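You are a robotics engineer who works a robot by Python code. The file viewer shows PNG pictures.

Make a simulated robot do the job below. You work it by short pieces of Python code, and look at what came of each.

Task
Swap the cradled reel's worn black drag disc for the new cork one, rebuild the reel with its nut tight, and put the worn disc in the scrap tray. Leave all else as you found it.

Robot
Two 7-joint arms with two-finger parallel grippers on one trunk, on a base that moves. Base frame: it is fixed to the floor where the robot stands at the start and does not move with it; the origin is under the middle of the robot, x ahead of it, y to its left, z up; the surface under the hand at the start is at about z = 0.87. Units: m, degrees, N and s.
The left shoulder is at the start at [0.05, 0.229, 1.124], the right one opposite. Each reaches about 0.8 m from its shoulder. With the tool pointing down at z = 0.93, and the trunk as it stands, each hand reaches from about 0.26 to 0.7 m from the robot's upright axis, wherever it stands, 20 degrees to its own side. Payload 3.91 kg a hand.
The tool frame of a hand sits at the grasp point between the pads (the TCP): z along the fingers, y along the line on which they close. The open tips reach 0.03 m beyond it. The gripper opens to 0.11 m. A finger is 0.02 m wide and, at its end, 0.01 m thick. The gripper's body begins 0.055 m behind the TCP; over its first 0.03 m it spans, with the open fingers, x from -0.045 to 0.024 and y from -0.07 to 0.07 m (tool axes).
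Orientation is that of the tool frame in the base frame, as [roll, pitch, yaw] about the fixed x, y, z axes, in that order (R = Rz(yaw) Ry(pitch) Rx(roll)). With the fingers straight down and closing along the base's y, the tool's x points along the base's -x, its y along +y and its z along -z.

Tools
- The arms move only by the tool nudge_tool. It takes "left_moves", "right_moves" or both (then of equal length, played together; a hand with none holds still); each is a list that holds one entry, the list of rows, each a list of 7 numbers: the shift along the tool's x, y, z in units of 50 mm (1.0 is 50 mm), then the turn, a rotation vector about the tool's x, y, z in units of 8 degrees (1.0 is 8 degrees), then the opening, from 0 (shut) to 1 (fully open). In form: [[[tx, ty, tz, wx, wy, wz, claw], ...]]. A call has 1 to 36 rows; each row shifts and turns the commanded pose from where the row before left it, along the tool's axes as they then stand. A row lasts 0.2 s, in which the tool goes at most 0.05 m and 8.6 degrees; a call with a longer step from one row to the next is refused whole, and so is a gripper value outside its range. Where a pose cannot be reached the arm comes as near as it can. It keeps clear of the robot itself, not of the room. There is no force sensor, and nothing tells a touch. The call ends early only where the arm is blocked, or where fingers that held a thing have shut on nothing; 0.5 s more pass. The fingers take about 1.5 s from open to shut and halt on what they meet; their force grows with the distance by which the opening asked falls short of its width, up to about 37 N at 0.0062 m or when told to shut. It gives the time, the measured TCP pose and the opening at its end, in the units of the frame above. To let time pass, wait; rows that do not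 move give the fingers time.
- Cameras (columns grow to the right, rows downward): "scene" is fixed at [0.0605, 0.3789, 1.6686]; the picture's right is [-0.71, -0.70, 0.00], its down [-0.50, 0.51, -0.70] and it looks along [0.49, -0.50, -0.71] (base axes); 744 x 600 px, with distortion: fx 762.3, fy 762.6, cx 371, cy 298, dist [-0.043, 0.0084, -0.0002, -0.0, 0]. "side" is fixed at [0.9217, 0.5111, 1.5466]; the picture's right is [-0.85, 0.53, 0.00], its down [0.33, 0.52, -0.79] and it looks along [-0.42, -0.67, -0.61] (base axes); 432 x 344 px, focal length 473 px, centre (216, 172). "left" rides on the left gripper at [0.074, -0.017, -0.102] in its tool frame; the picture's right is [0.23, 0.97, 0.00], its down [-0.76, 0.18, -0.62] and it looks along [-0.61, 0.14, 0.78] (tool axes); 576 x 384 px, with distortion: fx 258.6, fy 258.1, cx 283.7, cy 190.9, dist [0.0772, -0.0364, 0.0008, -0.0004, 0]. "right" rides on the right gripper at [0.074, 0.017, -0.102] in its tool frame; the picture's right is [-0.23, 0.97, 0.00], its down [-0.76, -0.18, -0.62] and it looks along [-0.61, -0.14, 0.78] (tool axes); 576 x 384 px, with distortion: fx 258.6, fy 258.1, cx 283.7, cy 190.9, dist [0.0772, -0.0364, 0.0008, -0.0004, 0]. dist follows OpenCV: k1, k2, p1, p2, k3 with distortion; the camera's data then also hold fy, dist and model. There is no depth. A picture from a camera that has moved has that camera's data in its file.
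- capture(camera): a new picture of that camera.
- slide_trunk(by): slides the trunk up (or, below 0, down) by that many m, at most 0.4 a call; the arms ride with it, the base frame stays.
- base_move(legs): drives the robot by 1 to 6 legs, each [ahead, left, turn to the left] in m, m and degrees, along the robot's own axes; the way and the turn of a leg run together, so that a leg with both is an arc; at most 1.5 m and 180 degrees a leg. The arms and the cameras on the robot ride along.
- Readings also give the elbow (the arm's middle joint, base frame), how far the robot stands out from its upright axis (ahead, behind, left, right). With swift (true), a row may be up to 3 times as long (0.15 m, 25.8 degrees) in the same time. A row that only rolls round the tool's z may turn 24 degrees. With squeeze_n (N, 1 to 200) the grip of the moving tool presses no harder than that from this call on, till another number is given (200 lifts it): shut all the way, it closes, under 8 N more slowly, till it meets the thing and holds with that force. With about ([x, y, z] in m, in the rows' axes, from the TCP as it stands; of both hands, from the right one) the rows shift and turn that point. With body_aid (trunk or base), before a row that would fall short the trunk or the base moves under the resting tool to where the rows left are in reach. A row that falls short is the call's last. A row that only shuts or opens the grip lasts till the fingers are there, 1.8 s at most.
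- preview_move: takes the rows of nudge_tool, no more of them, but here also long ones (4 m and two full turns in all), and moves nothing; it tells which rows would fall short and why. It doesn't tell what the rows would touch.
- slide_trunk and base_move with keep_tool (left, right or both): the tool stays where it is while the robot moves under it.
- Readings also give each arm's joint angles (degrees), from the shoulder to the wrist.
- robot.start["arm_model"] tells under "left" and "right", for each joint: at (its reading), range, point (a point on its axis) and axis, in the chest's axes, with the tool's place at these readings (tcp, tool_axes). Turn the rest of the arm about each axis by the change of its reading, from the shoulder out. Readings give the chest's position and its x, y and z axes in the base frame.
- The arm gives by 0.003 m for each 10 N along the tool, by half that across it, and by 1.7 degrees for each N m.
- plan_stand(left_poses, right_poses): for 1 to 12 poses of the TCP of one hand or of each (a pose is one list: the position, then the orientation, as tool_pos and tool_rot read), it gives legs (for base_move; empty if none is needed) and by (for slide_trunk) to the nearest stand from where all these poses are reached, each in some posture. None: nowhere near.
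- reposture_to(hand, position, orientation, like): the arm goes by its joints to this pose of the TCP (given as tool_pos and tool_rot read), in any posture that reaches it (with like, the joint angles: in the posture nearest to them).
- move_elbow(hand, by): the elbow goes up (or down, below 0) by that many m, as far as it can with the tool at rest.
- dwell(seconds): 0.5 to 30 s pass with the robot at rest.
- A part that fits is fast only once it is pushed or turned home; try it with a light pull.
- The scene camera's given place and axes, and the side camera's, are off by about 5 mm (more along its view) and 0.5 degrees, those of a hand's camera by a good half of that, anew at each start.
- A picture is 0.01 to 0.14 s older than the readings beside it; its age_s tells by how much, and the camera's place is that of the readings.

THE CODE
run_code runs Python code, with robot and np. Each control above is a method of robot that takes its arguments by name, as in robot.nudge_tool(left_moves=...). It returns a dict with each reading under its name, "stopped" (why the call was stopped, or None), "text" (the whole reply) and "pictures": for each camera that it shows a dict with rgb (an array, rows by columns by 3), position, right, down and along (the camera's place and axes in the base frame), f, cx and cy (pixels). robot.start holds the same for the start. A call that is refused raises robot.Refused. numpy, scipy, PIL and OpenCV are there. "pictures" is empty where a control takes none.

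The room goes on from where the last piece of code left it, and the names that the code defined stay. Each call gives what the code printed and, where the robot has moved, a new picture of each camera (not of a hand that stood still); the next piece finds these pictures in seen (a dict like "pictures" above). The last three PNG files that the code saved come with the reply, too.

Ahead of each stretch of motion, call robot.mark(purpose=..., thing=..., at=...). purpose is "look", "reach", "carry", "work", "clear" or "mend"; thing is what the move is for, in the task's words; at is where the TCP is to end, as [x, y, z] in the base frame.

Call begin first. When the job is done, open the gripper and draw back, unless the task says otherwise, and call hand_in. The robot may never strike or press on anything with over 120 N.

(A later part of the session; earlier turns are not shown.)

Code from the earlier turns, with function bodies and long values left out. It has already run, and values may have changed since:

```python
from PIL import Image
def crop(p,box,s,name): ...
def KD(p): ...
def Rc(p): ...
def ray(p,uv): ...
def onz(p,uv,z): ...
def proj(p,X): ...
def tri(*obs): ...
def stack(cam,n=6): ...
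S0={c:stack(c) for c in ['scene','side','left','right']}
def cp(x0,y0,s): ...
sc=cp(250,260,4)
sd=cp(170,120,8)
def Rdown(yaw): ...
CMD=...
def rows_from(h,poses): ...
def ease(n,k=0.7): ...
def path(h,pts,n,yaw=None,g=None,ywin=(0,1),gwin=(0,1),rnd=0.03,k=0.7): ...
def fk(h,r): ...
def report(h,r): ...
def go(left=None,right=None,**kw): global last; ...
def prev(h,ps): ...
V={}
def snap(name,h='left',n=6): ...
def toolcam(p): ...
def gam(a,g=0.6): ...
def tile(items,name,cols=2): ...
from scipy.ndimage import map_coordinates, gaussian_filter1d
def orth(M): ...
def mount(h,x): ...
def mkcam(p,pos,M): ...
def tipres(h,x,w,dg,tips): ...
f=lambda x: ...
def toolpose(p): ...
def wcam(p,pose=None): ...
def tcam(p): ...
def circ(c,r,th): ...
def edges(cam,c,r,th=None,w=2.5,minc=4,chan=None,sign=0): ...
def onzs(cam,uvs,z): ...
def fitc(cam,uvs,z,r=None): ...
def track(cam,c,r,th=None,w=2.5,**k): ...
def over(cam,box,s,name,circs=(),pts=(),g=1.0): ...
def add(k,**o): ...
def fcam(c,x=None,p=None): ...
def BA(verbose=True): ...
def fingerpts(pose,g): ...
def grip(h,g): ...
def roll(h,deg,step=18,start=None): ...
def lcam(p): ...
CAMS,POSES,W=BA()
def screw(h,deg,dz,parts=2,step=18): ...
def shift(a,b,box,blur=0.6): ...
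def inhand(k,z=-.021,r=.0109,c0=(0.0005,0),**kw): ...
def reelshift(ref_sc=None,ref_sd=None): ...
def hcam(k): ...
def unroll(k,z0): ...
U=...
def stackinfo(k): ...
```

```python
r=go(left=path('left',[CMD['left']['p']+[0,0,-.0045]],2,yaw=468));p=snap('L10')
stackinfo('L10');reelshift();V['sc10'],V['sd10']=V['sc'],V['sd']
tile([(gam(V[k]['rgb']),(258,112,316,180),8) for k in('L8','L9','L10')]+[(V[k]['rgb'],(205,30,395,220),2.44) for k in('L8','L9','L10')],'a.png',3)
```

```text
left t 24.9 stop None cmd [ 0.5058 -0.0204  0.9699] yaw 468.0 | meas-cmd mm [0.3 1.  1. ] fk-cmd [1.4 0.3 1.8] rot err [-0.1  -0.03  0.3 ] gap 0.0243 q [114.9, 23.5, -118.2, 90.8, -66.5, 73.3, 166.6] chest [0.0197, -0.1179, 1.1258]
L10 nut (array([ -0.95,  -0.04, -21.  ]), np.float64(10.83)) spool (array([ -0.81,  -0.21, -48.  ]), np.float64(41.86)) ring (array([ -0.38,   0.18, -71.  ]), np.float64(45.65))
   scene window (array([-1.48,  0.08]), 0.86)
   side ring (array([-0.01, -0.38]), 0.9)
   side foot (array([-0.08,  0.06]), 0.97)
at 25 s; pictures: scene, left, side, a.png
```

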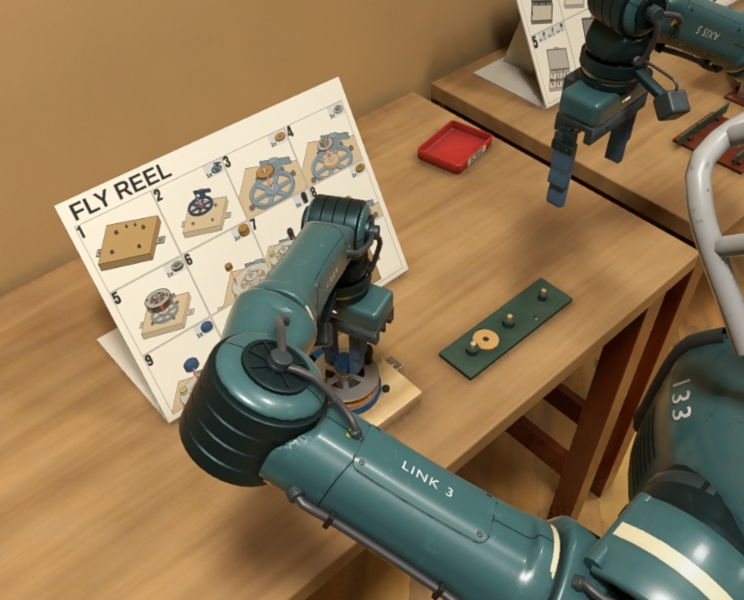

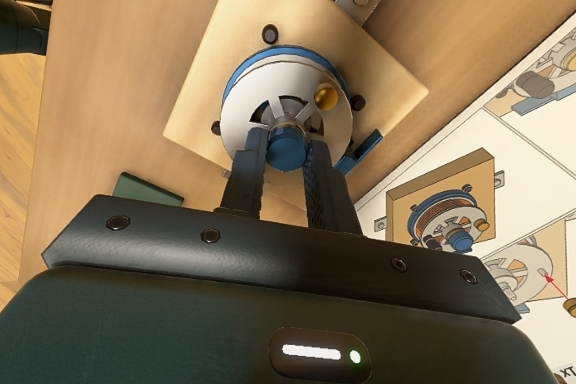

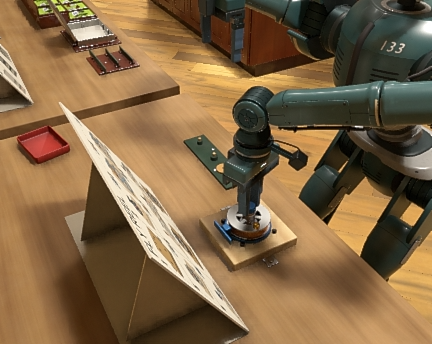

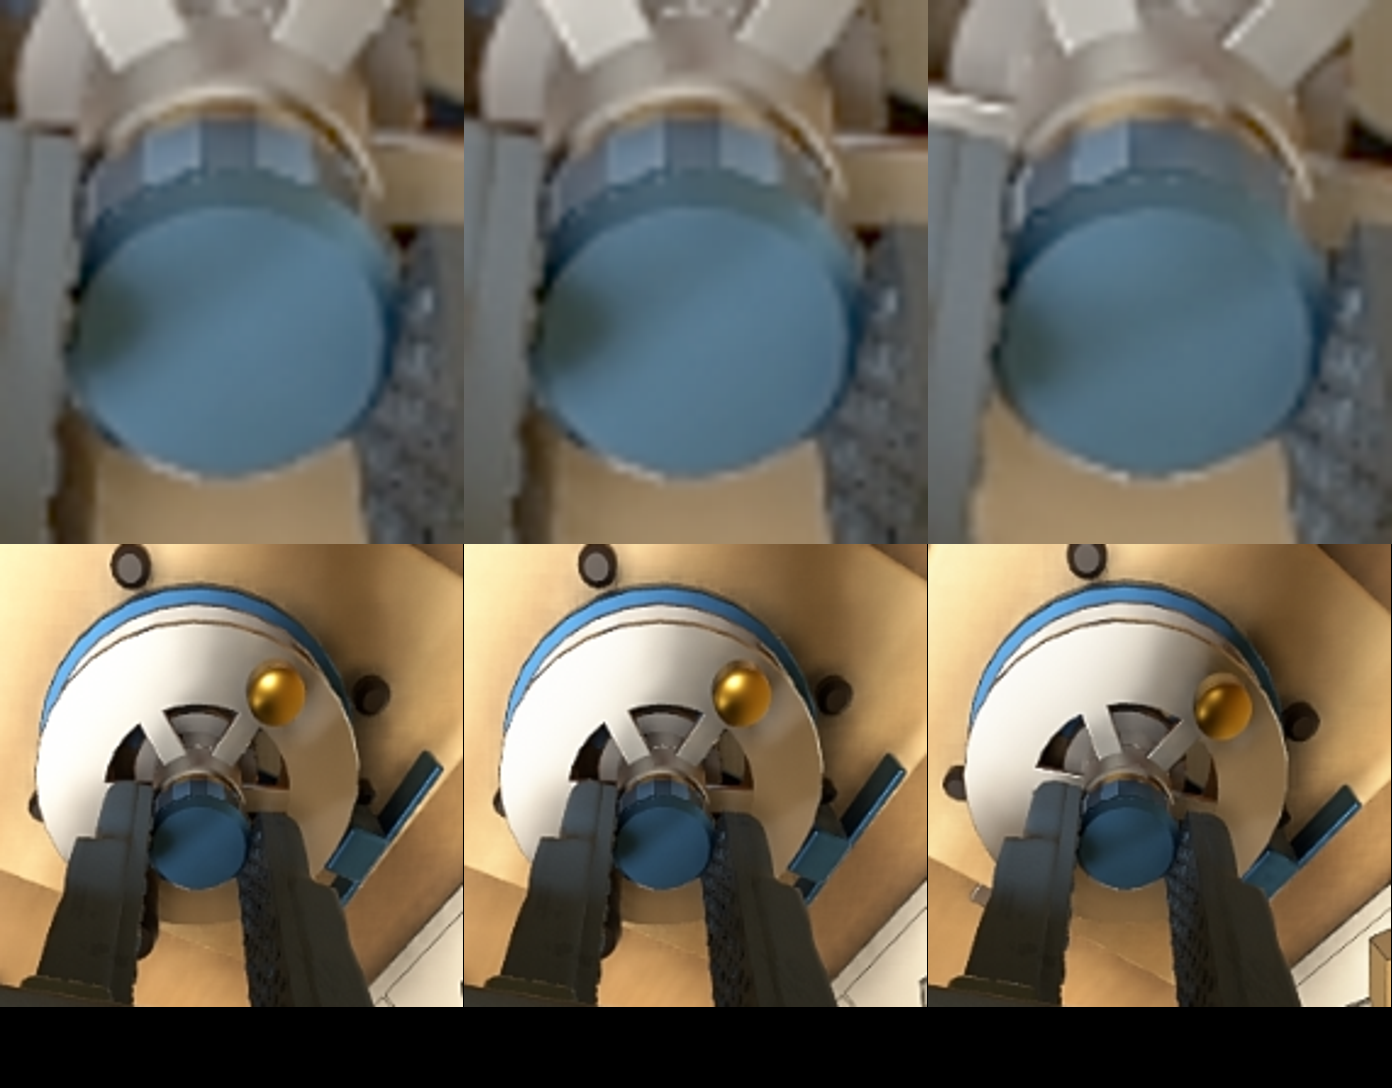

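```python
def rewind(h,to_yaw,pos,g=0.031,up=0.013):
    c=CMD[h];sg=np.sign(to_yaw-c['yaw']);y=c['yaw'];p=c['p'];pos=np.array(pos,float);top=np.r_[pos[:2],max(pos[2],p[2])+up]
    ps=[(p.copy(),c['R'],g),((p+top)/2,Rdown(y+4*sg),g),(top,Rdown(y+12*sg),g)]
    ps+=roll(h,to_yaw-y-18*sg,23,start=ps[-1])
    ps+=[(top+(pos-top)*.45,Rdown(to_yaw-sg*1),g),(top+(pos-top)*.85,Rdown(to_yaw),g),(pos,Rdown(to_yaw),g)]
    return ps
r=go(left=rewind('left',137,[0.5049,-0.0203,0.968],up=.012));p=snap('L11')
stackinfo('L3');stackinfo('L7');stackinfo('L11');reelshift();V['sc11'],V['sd11']=V['sc'],V['sd']
tile([(gam(V[k]['rgb']),(258,112,316,180),8) for k in('L3','L7','L11')]+[(gam(V[k]['rgb'],.7),(328,346,364,388),12.9) for k in('sc3','sc11')],'a.png',3)
for k in('sc3','sc11'):
    im=V[k]['rgb'].astype(float)[350:380,343:346];b=(im[...,2]-im[...,0])/im.sum(2);print(k,(b.mean(1)*100).round().astype(int))
```

```text
left t 29.7 stop None cmd [ 0.5049 -0.0203  0.968 ] yaw 137.0 | meas-cmd mm [ 1.9  0.9 -0.6] fk-cmd [ 2.   0.7 -2.1] rot err [-0.14 -0.15 -0.  ] gap 0.0309 q [97.5, 28.2, -94.3, 90.9, -83.4, 89.0, -160.2] chest [0.0192, -0.1183, 1.1227]
L3 nut (array([  0.98,   0.2 , -21.  ]), np.float64(10.85)) spool (array([  1.42,   0.41, -48.  ]), np.float64(42.3)) ring (array([  1.6 ,   0.36, -71.  ]), np.float64(45.84))
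L7 nut (array([ -0.91,  -0.76, -21.  ]), np.float64(10.8)) spool (array([ -0.59,  -0.91, -48.  ]), np.float64(42.07)) ring (array([ -0.56,  -0.66, -71.  ]), np.float64(45.55))
L11 nut (array([  0.93,   0.66, -21.  ]), np.float64(11.0)) spool (array([  0.52,   0.43, -48.  ]), np.float64(42.44)) ring (array([  0.53,   0.4 , -71.  ]), np.float64(45.91))
   scene window (array([-1.22,  0.47]), 0.85)
   side ring (array([-0.08, -0.23]), 0.96)
   side foot (array([0.05, 0.21]), 0.98)
sc3 [-19 -18 -15 -10   0  11  16  17  17  17  18  19  19  20  20  20  21  25
  27  26  24  23  16  -1 -16 -20 -12  -7  -8  -9]
sc11 [-17 -13  -8   5  15  17  17  18  18  18  19  19  20  20  20  21  26  28
  26  23  23  19   5 -15 -27 -21 -12 -11 -13 -12]
at 30 s; pictures: scene, left, side, a.png
```

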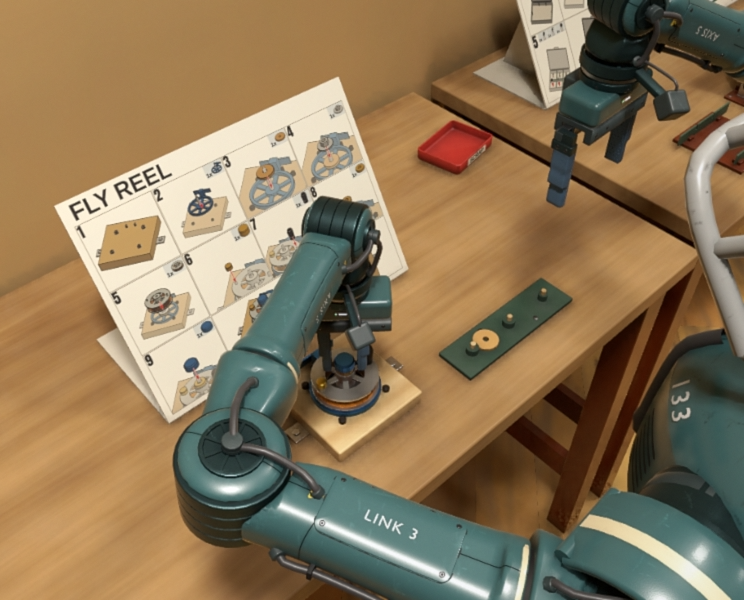

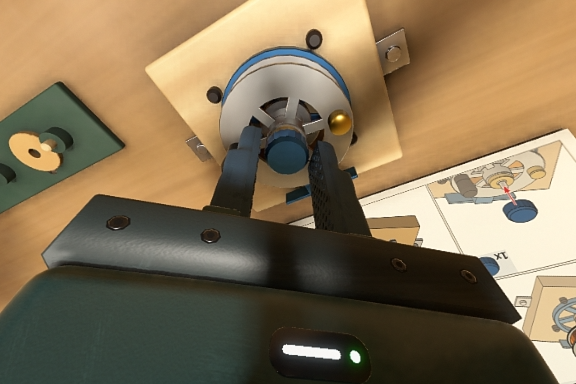

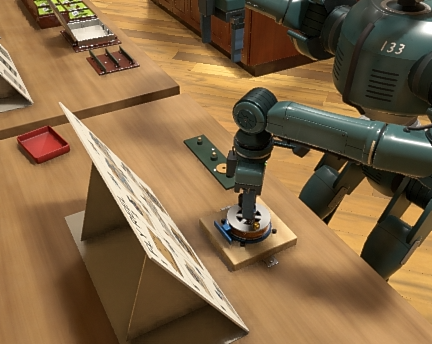

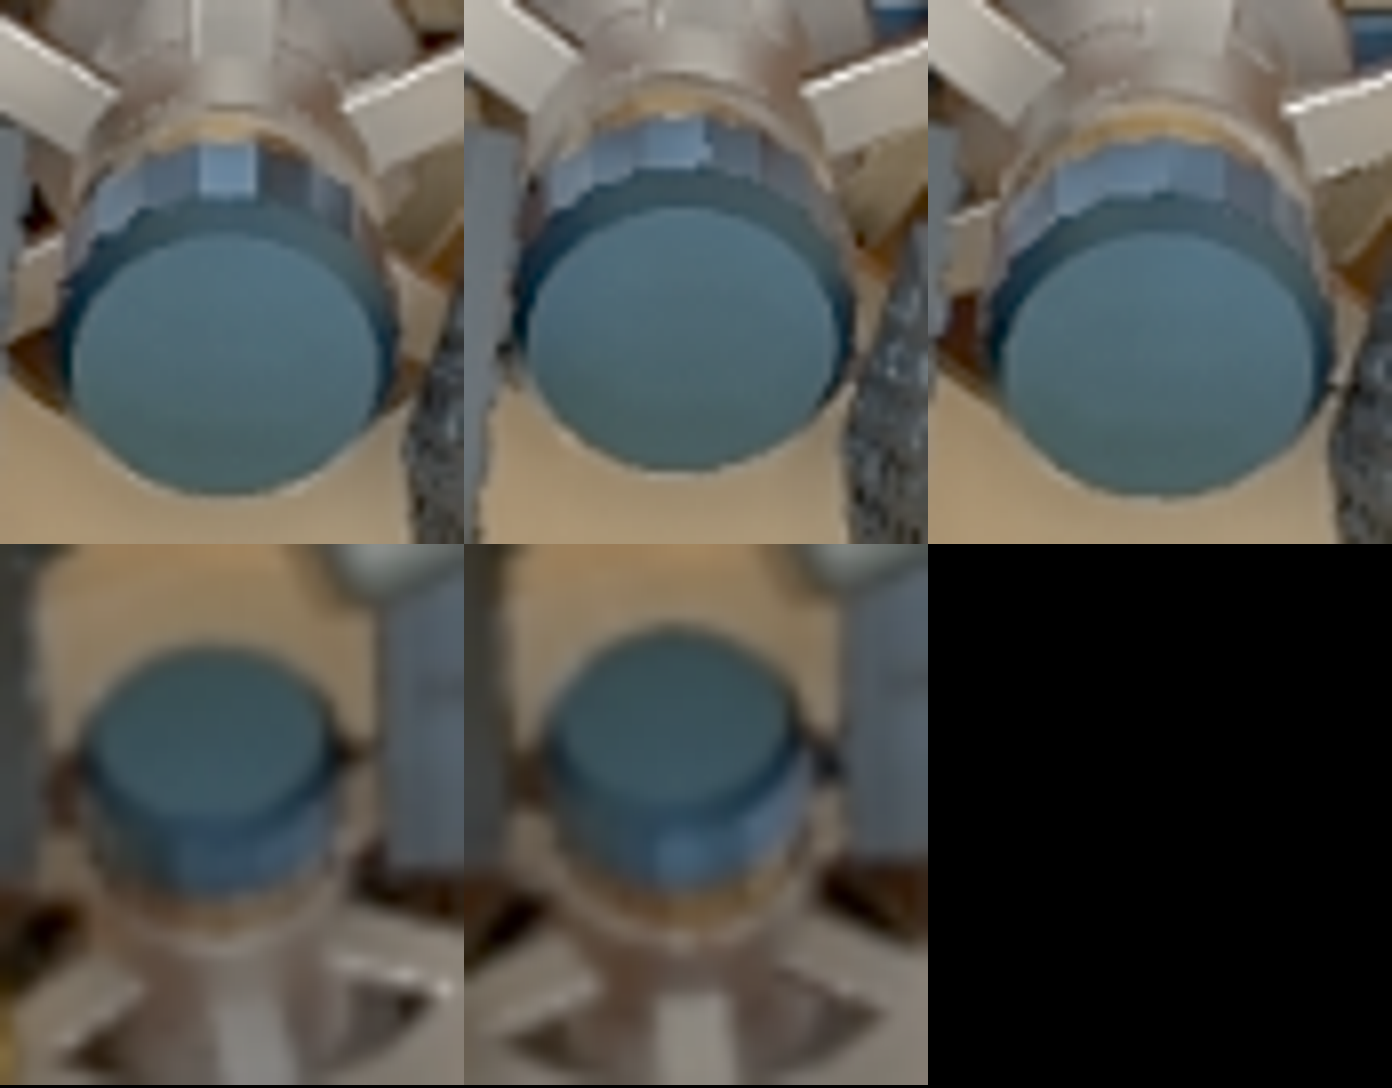

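```python
TURN=656
def unscrew_stroke(pre=(0,0,0),deg=328,lift=0.0028):
    global TURN
    c=CMD['left'];p0=c['p']+np.array(pre)
    ps=([(p0,c['R'],0.027)] if np.any(pre) else [])+[(p0,c['R'],0)]
    s_=(p0+[0,0,.0009],Rdown(c['yaw']+8),0);ps+=[s_]+roll('left',deg-16,21,start=s_)
    ps+=[(p0+[0,0,.0009+lift],Rdown(c['yaw']+deg),0)]
    TURN+=deg
    return go(left=ps)
r=unscrew_stroke((0,0,.0015));p=snap('L12');stackinfo('L12');reelshift()
tile([(V['L10']['rgb'],(195,15,395,215),3.5),(V['L12']['rgb'],(195,15,395,215),3.5),(gam(V['sc']['rgb'],.7),(305,340,395,425),7.7),(gam(V['sd']['rgb'],.7),(210,190,280,255),10)],'c.png')
```

```text
left t 34.1 stop None cmd [ 0.5049 -0.0203  0.9732] yaw 465.0 | meas-cmd mm [ 1.1 -0.2 -0.5] fk-cmd [ 1.1  0.4 -1.1] rot err [-0.1  -0.03  0.3 ] gap 0.0246 q [112.9, 24.8, -114.7, 91.0, -68.9, 75.8, 164.6] chest [0.0192, -0.1184, 1.1232]
L12 nut (array([  1.86,   0.42, -21.  ]), np.float64(11.04)) spool (array([  0.92,  -0.06, -48.  ]), np.float64(42.22)) ring (array([  1.41,   0.31, -71.  ]), np.float64(46.28))
   scene window (array([-0.87, -1.65]), 0.86)
   side ring no match
   side foot (array([ 2.09, -8.16]), 0.25)
at 34 s; pictures: scene, left, side, c.png
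```

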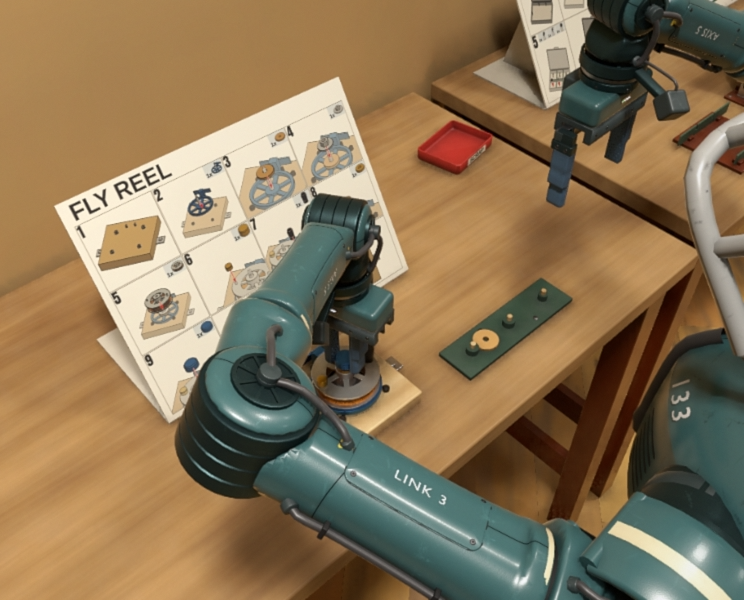

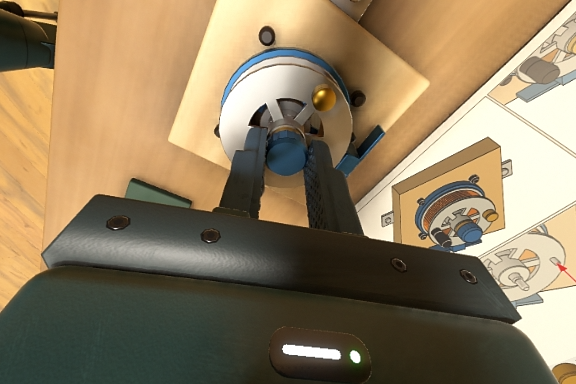

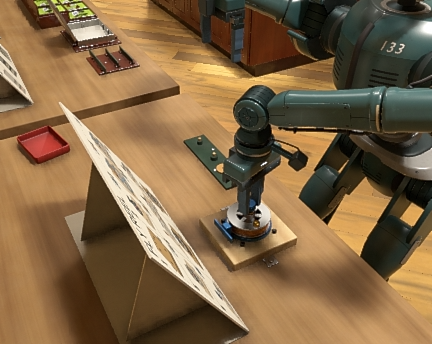

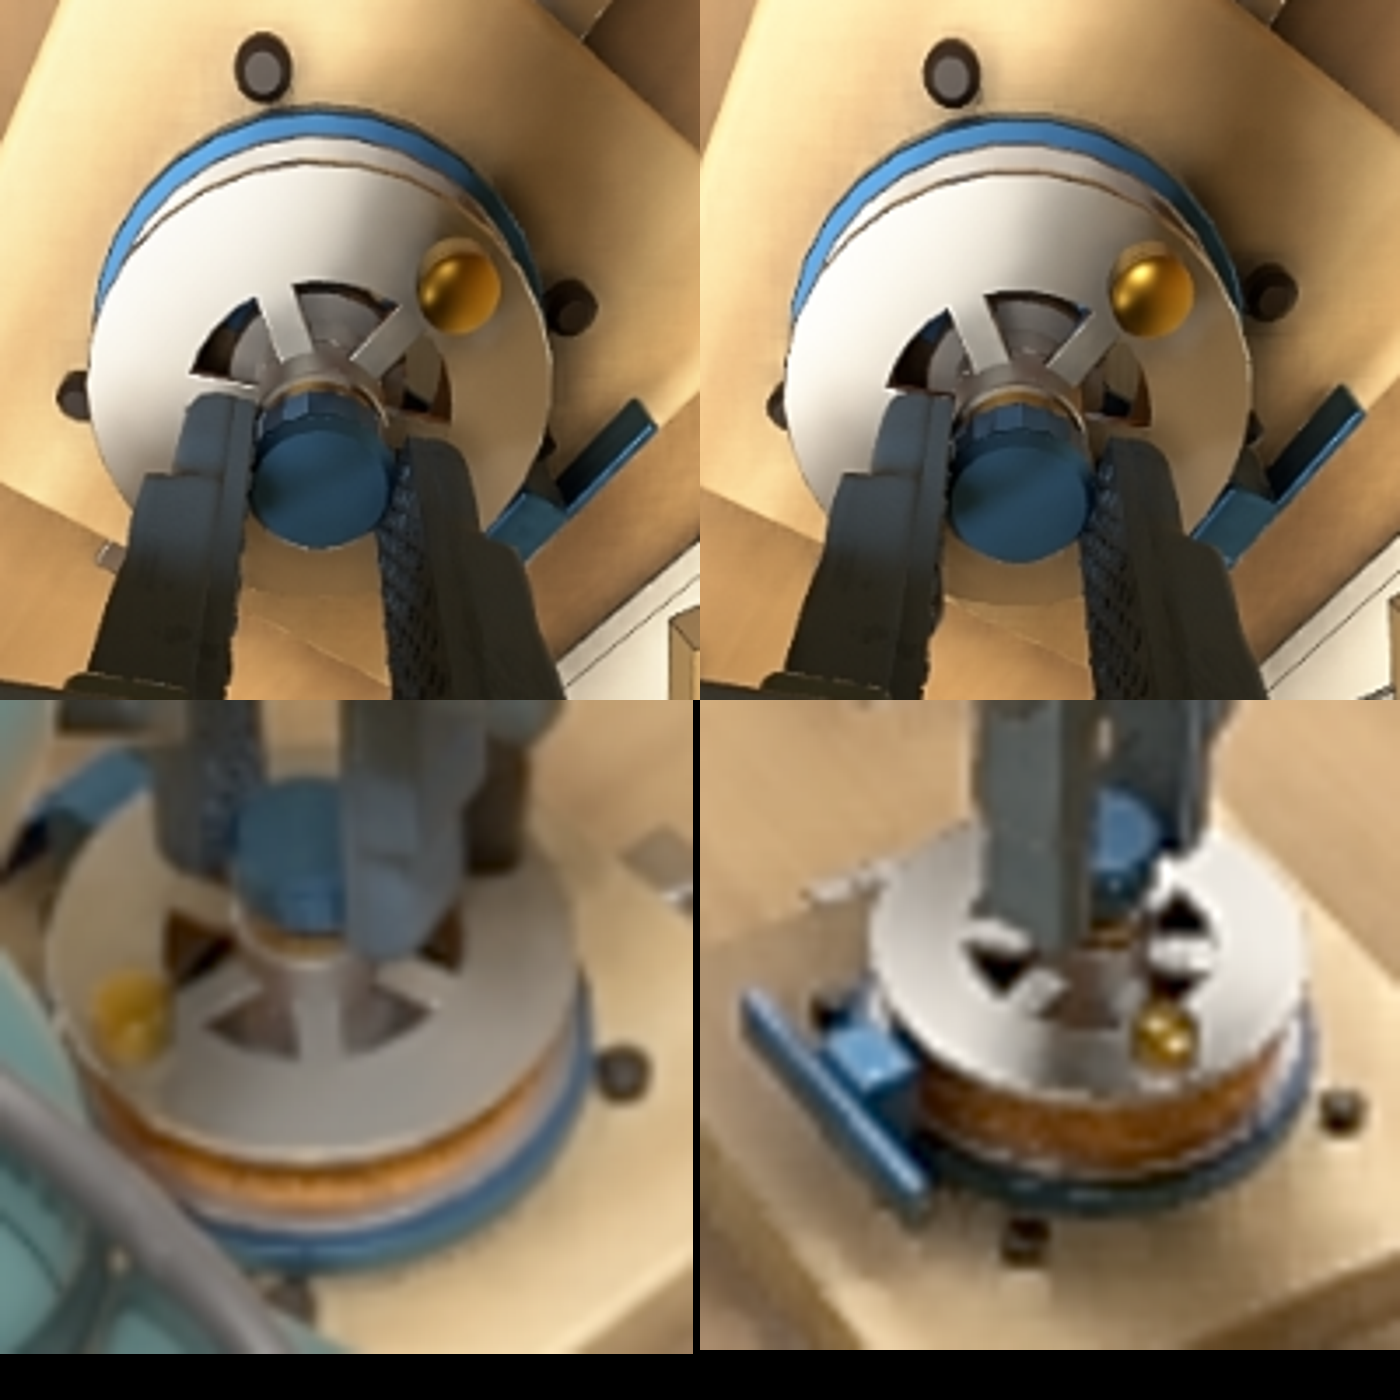

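```python
def chain(h,*fs):
    """join stretches, each planned from the end of the one before"""
    save=dict(CMD[h]);out=[]
    for f in fs:
        ps=f();c=CMD[h]
        for q,Q,g in ps:
            x=Q.apply([0,1,0]); y=np.degrees(np.arctan2(x[1],x[0]))+90; c['yaw']+=(y-c['yaw']+180)%360-180
        c['p'],c['R'],c['g']=np.array(ps[-1][0],float),ps[-1][1],ps[-1][2];out+=ps
    CMD[h].update(save);return out
def reelshift():
    a=stack('scene');b=stack('side');V['sc']=a;V['sd']=b
    for n,ref,im,bx in(('scene window',V['sc11'],a,(334,381,362,392)),('scene rim',V['sc11'],a,(345,392,380,420)),('side foot',V['sd11'],b,(212,222,232,246))):
        try: print('  ',n,shift(ref['rgb'],im['rgb'],bx,1.0))
        except Exception as e: print('  ',n,'no match')
r=go(left=chain('left',lambda:path('left',[CMD['left']['p']+[0,0,-.0038]],2),lambda:rewind('left',137,[0.5051,-0.0201,0.9700],up=.012)))
p=snap('L13');stackinfo('L13');reelshift()
```

```text
left t 39.3 stop None cmd [ 0.5051 -0.0201  0.97  ] yaw 137.0 | meas-cmd mm [ 0.1  0.1 -0.2] fk-cmd [-0.8  0.5  1.3] rot err [-0.07 -0.07  0.3 ] gap 0.0306 q [97.8, 28.3, -94.1, 91.4, -83.2, 89.4, -159.7] chest [0.0189, -0.1181, 1.1249]
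L13 nut (array([  1.97,   0.86, -21.  ]), np.float64(10.91)) spool (array([  0.6 ,   0.55, -48.  ]), np.float64(41.8)) ring (array([  1.24,   0.51, -71.  ]), np.float64(45.14))
   scene window (array([ 0.49, -0.31]), 0.96)
   scene rim (array([ 0.26, -0.1 ]), 0.98)
   side foot (array([ 0.04, -0.15]), 0.98)
at 39 s; pictures: scene, left, side
```

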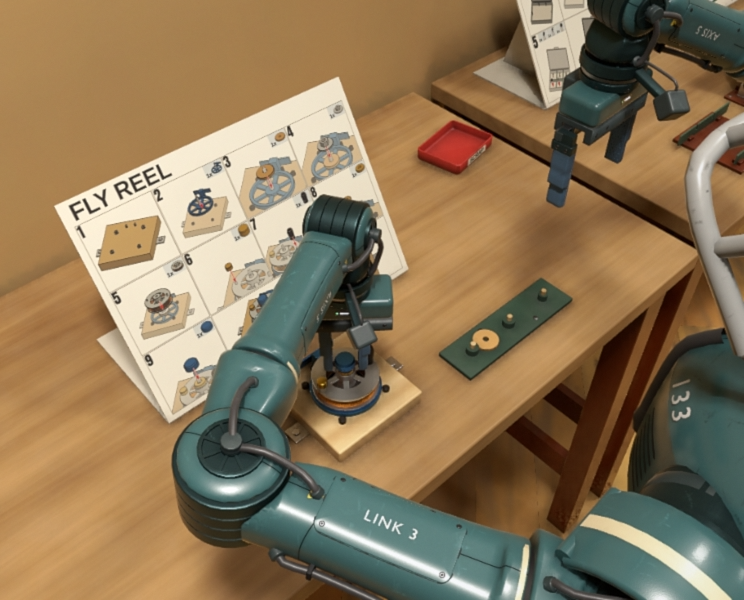

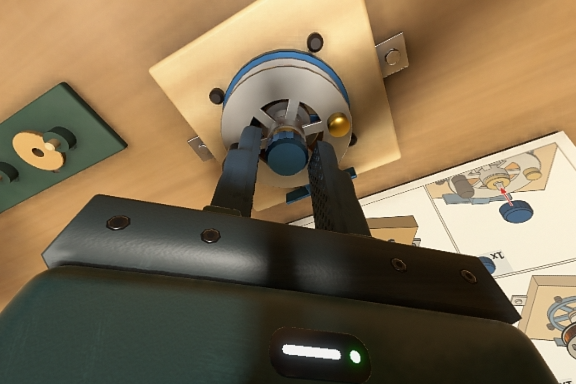

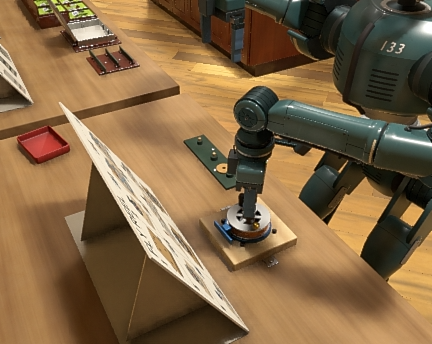

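```python
def unscrew_stroke(pre=(0,0,0),deg=328,lift=0.0018):
    global TURN
    c=CMD['left'];p0=c['p']+np.array(pre)
    ps=([(p0,c['R'],c['g'])] if np.any(pre) else [])+[(p0,c['R'],0)]
    s_=(p0+[0,0,.0005],Rdown(c['yaw']+8),0);ps+=[s_]+roll('left',deg-16,21,start=s_)
    ps+=[(p0+[0,0,.0009+lift],Rdown(c['yaw']+deg),0)]
    TURN+=deg
    return go(left=ps)
r=unscrew_stroke((.0012,-.0004,0));p=snap('L14');stackinfo('L14');reelshift()
tile([(V['L14']['rgb'],(195,15,395,215),2.5),(gam(V['sc']['rgb'],.7),(305,340,395,425),5.5),(gam(V['sd']['rgb'],.7),(210,190,280,255),7)],'c.png',3)
```

```text
left t 44.0 stop None cmd [ 0.5063 -0.0205  0.9727] yaw 465.0 | meas-cmd mm [-0.1  1.3  0.6] fk-cmd [-0.   0.2  1.6] rot err [-0.03  0.1   0.2 ] gap 0.0237 q [110.9, 25.3, -111.8, 90.6, -70.8, 78.0, 165.1] chest [0.0189, -0.1181, 1.1247]
L14 nut (array([  0.84,   0.11, -21.  ]), np.float64(10.85)) spool (array([ -1.61,  -0.61, -48.  ]), np.float64(41.0)) ring (array([ -1.17,  -0.42, -71.  ]), np.float64(44.79))
   scene window (array([-0.03, -0.47]), 0.95)
   scene rim (array([ 0.38, -0.26]), 0.97)
   side foot (array([-0.07, -0.19]), 0.99)
at 44 s; pictures: scene, left, side, c.png
```

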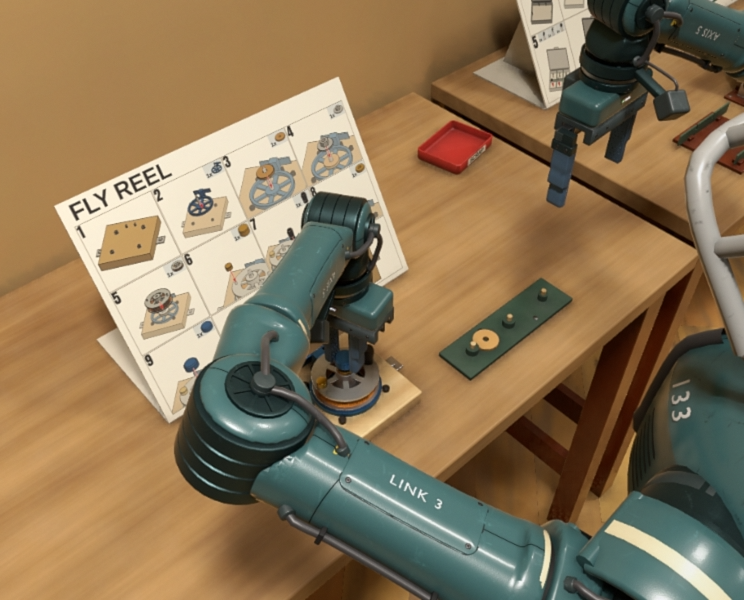

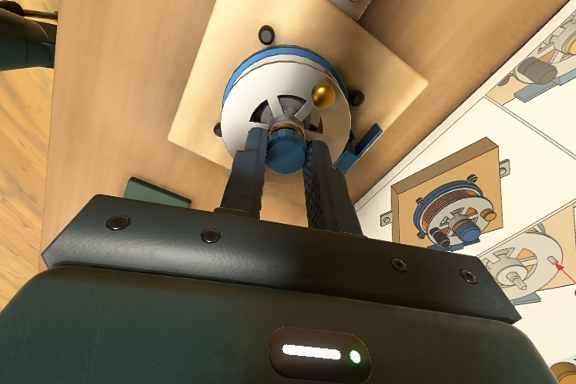

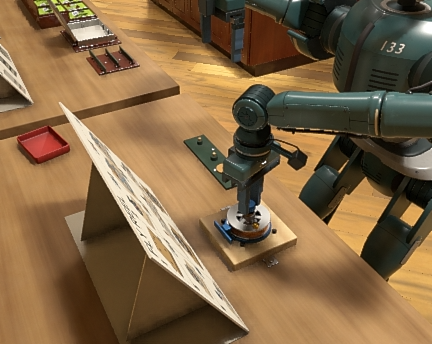

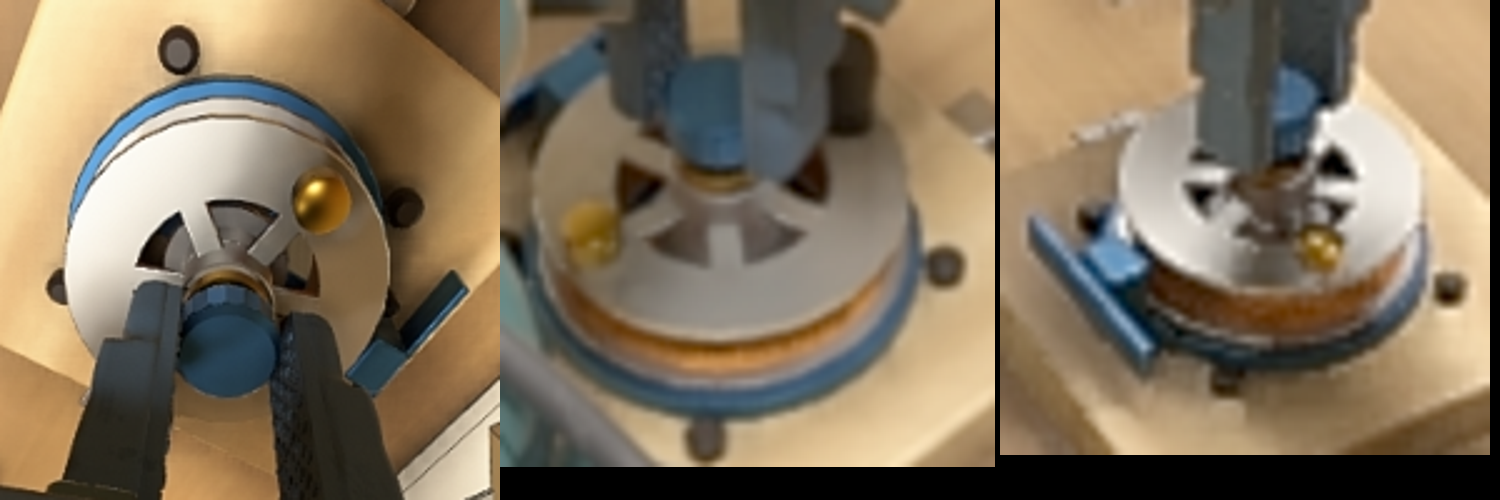

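```python
robot.mark(purpose='carry',thing='reel nut',at=[0.555,0.125,0.902])
r=go(left=path('left',[CMD['left']['p']+[0,0,.0045]],2));p=snap('L15');stackinfo('L15');reelshift()
tile([(V['L15']['rgb'],(195,15,395,215),2.5),(gam(V['sc']['rgb'],.7),(305,340,395,425),5.5),(gam(V['sd']['rgb'],.7),(210,190,280,255),7)],'c.png',3)
# table height from the cradle's lower corners
for cam,uv,k in((CAMS['scene'],sc(362,806),'c-+'),(CAMS['scene'],sc(682,563),'c--'),(CAMS['scene'],sc(77,533),'c++'),(CAMS['side'],sd(508,1210),'c++'),(CAMS['side'],sd(1008,997),'c-+')):
    zs=np.arange(.86,.885,.0002);e=np.linalg.norm(proj(cam,[[*W[k][:2],z] for z in zs])-uv,axis=1);print(k,zs[e.argmin()].round(4),e.min().round(2),W[k][2].round(4))
```

```text
left t 44.7 stop None cmd [ 0.5063 -0.0205  0.9772] yaw 465.0 | meas-cmd mm [-0.9  1.2 -0.8] fk-cmd [-0.2  0.7  0.6] rot err [0.07 0.12 0.1 ] gap 0.0237 q [111.2, 25.4, -111.6, 90.6, -70.6, 78.4, 164.9] chest [0.0189, -0.1181, 1.1247]
L15 nut (array([  0.85,   0.11, -21.  ]), np.float64(10.86)) spool (array([ -0.5 ,  -0.96, -48.  ]), np.float64(42.24)) ring (array([ -2.02,  -0.55, -71.  ]), np.float64(44.11))
   scene window (array([-0.01, -0.44]), 0.95)
   scene rim (array([ 0.4 , -0.26]), 0.97)
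   side foot (array([-0.07, -0.19]), 0.99)
c-+ 0.8744 0.07 0.8897
c-- 0.8714 0.42 0.8901
c++ 0.8712 0.14 0.8895
c++ 0.872 0.39 0.8895
c-+ 0.87 0.35 0.8897
at 45 s; pictures: scene, left, side, c.png
```

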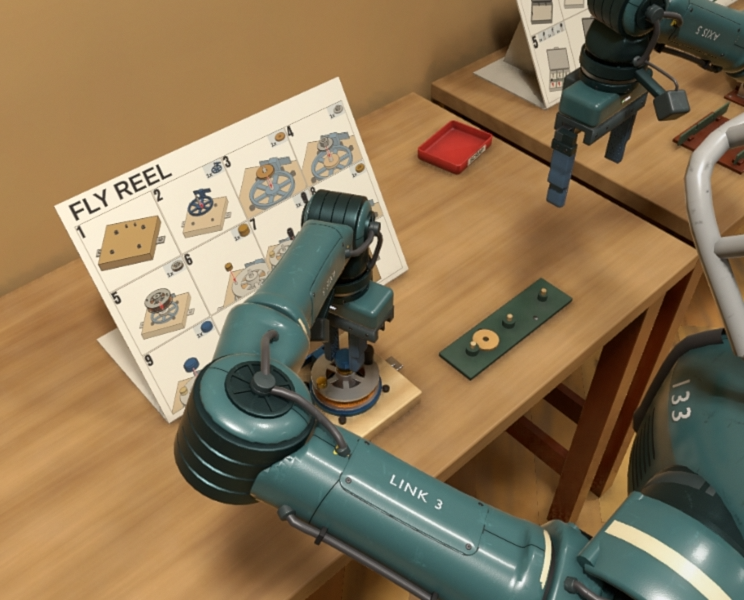

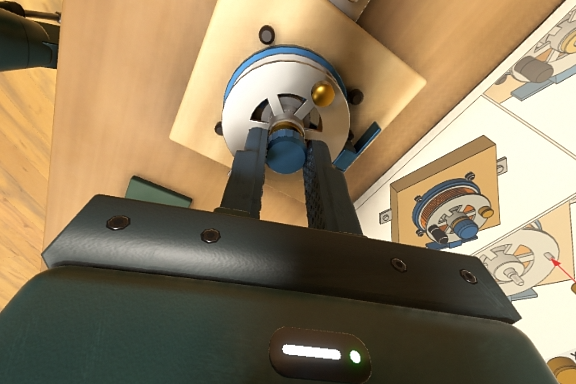

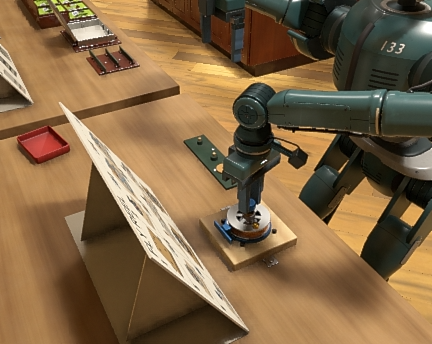

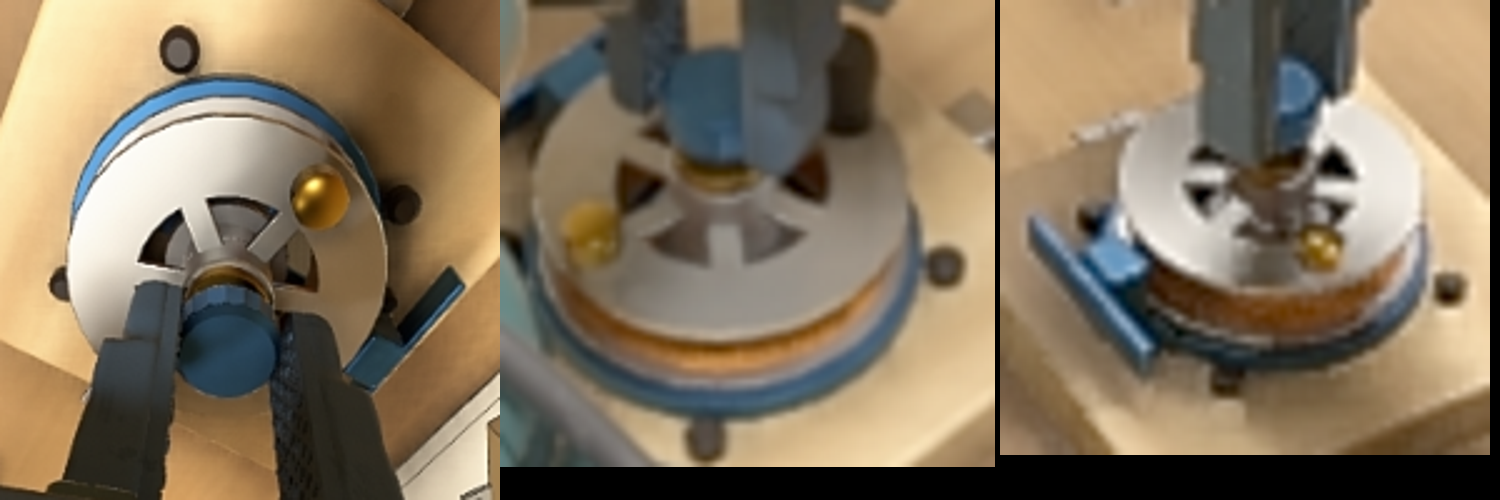

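```python
def hop(h,to,ztop,n,slow=0.006,**k):
    """up, over and down to 'to', slow on the last few mm"""
    c=CMD[h];to=np.array(to,float)
    return chain(h,lambda:path(h,[np.r_[c['p'][:2],ztop],np.r_[to[:2],ztop],to+[0,0,slow]],n,**k),*([lambda:path(h,[to],2)] if slow else []))
NUT=np.array([0.555,0.125,0.902])
r=go(left=hop('left',NUT,1.015,14,yaw=450,ywin=(.2,.7),rnd=.03));p=snap('L16');print(inhand('L16'))
V['sc']=stack('scene');V['sd']=stack('side');V['sc16'],V['sd16']=V['sc'],V['sd']
tile([(V['L16']['rgb'],(215,75,355,215),3.5),(gam(V['sc']['rgb'],.7),(305,335,395,425),5.5),(gam(V['sd']['rgb'],.7),(210,190,280,255),7)],'c.png',3)
```

```text
left t 48.1 stop None cmd [0.555 0.125 0.902] yaw 450.0 | meas-cmd mm [1.6 0.4 0.3] fk-cmd [1.6 0.8 0.5] rot err [-0.1  0.2  0.2] gap 0.0237 q [102.9, 39.0, -116.5, 81.5, -76.8, 73.8, 128.7] chest [0.0189, -0.118, 1.1246]
(array([  0.91,   0.11, -21.  ]), np.float64(10.88), np.float64(0.06))
at 48 s; pictures: scene, left, side, c.png
```

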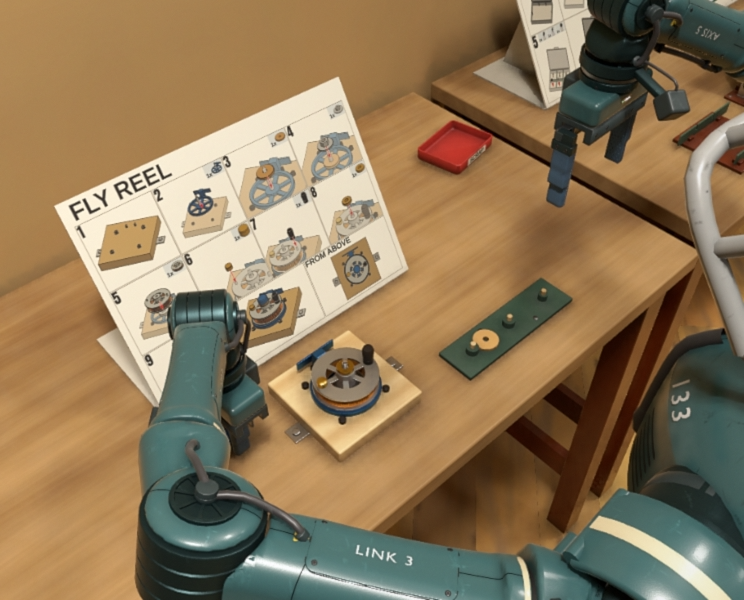

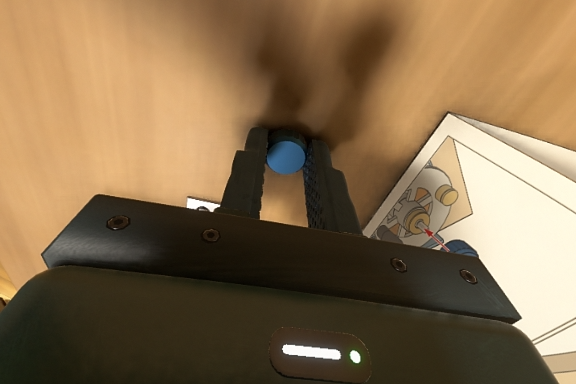

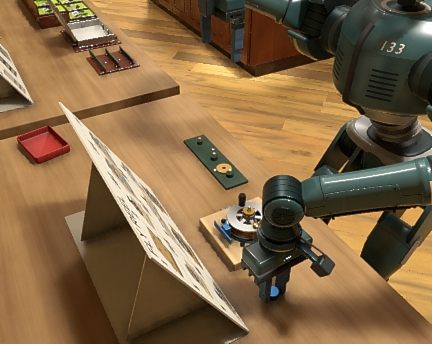

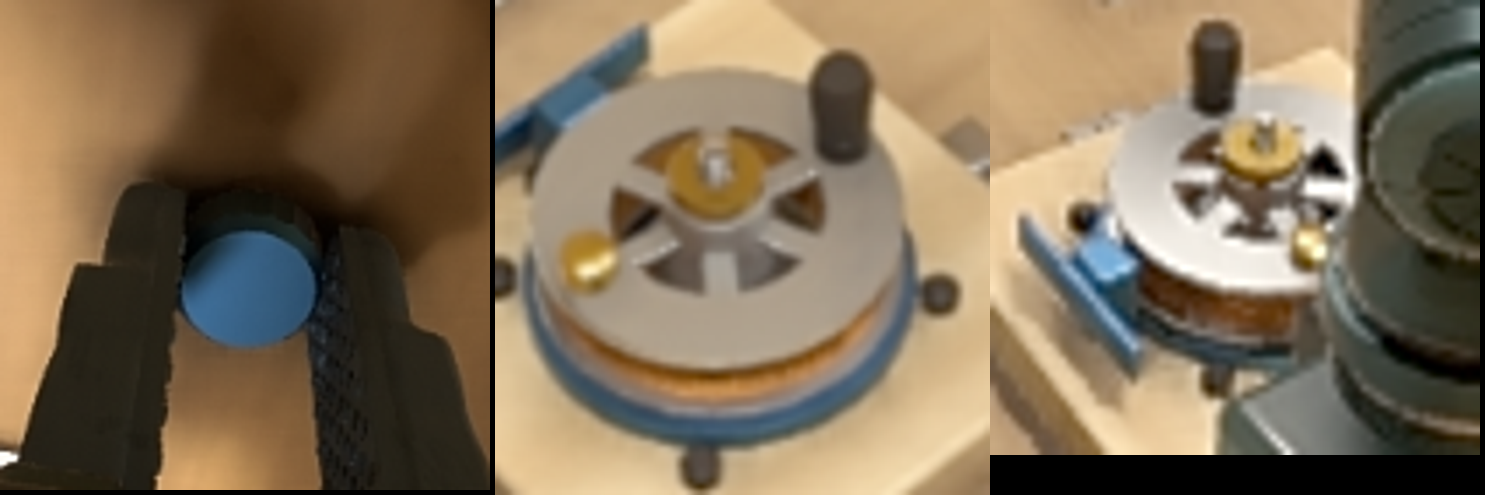

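```python
robot.mark(purpose='clear',thing='reel nut',at=[0.555,0.125,0.93])
r=go(left=grip('left',0.033));p=snap('L17');print(inhand('L17'))
robot.mark(purpose='reach',thing='brass washer',at=[0.506,-0.020,0.963])
r=go(left=hop('left',[0.5061,-0.0202,0.9645],1.01,12,yaw=442,rnd=.03));p=snap('L18')
V['sc18']=stack('scene');V['sd18']=stack('side')
crop(p,(195,25,375,215),7,'a.png')
tile([(gam(V['sc16']['rgb'],.7),(325,345,365,395),12),(gam(V['sc18']['rgb'],.7),(325,345,365,395),12),(gam(V['sd18']['rgb'],.7),(235,195,265,232),16)],'c.png',3)
```

```text
left t 48.7 stop None cmd [0.555 0.125 0.902] yaw 450.0 | meas-cmd mm [1.5 0.3 0.3] fk-cmd [1.1 0.3 0.4] rot err [-0.   0.1  0.1] gap 0.0327 q [102.9, 39.0, -116.5, 81.6, -76.8, 73.8, 128.7] chest [0.0189, -0.1181, 1.1246]
(array([  0.83,  -0.  , -21.  ]), np.float64(10.9), np.float64(0.06))
left t 52.0 stop None cmd [ 0.5061 -0.0202  0.9645] yaw 442.0 | meas-cmd mm [2.3 1.8 0.9] fk-cmd [-0.   0.8  0.5] rot err [ 0.3  -0.04  0.3 ] gap 0.0327 q [109.3, 25.7, -111.0, 90.8, -72.5, 78.2, 142.6] chest [0.0184, -0.119, 1.1234]
at 52 s; pictures: scene, left, side, a.png, c.png
```

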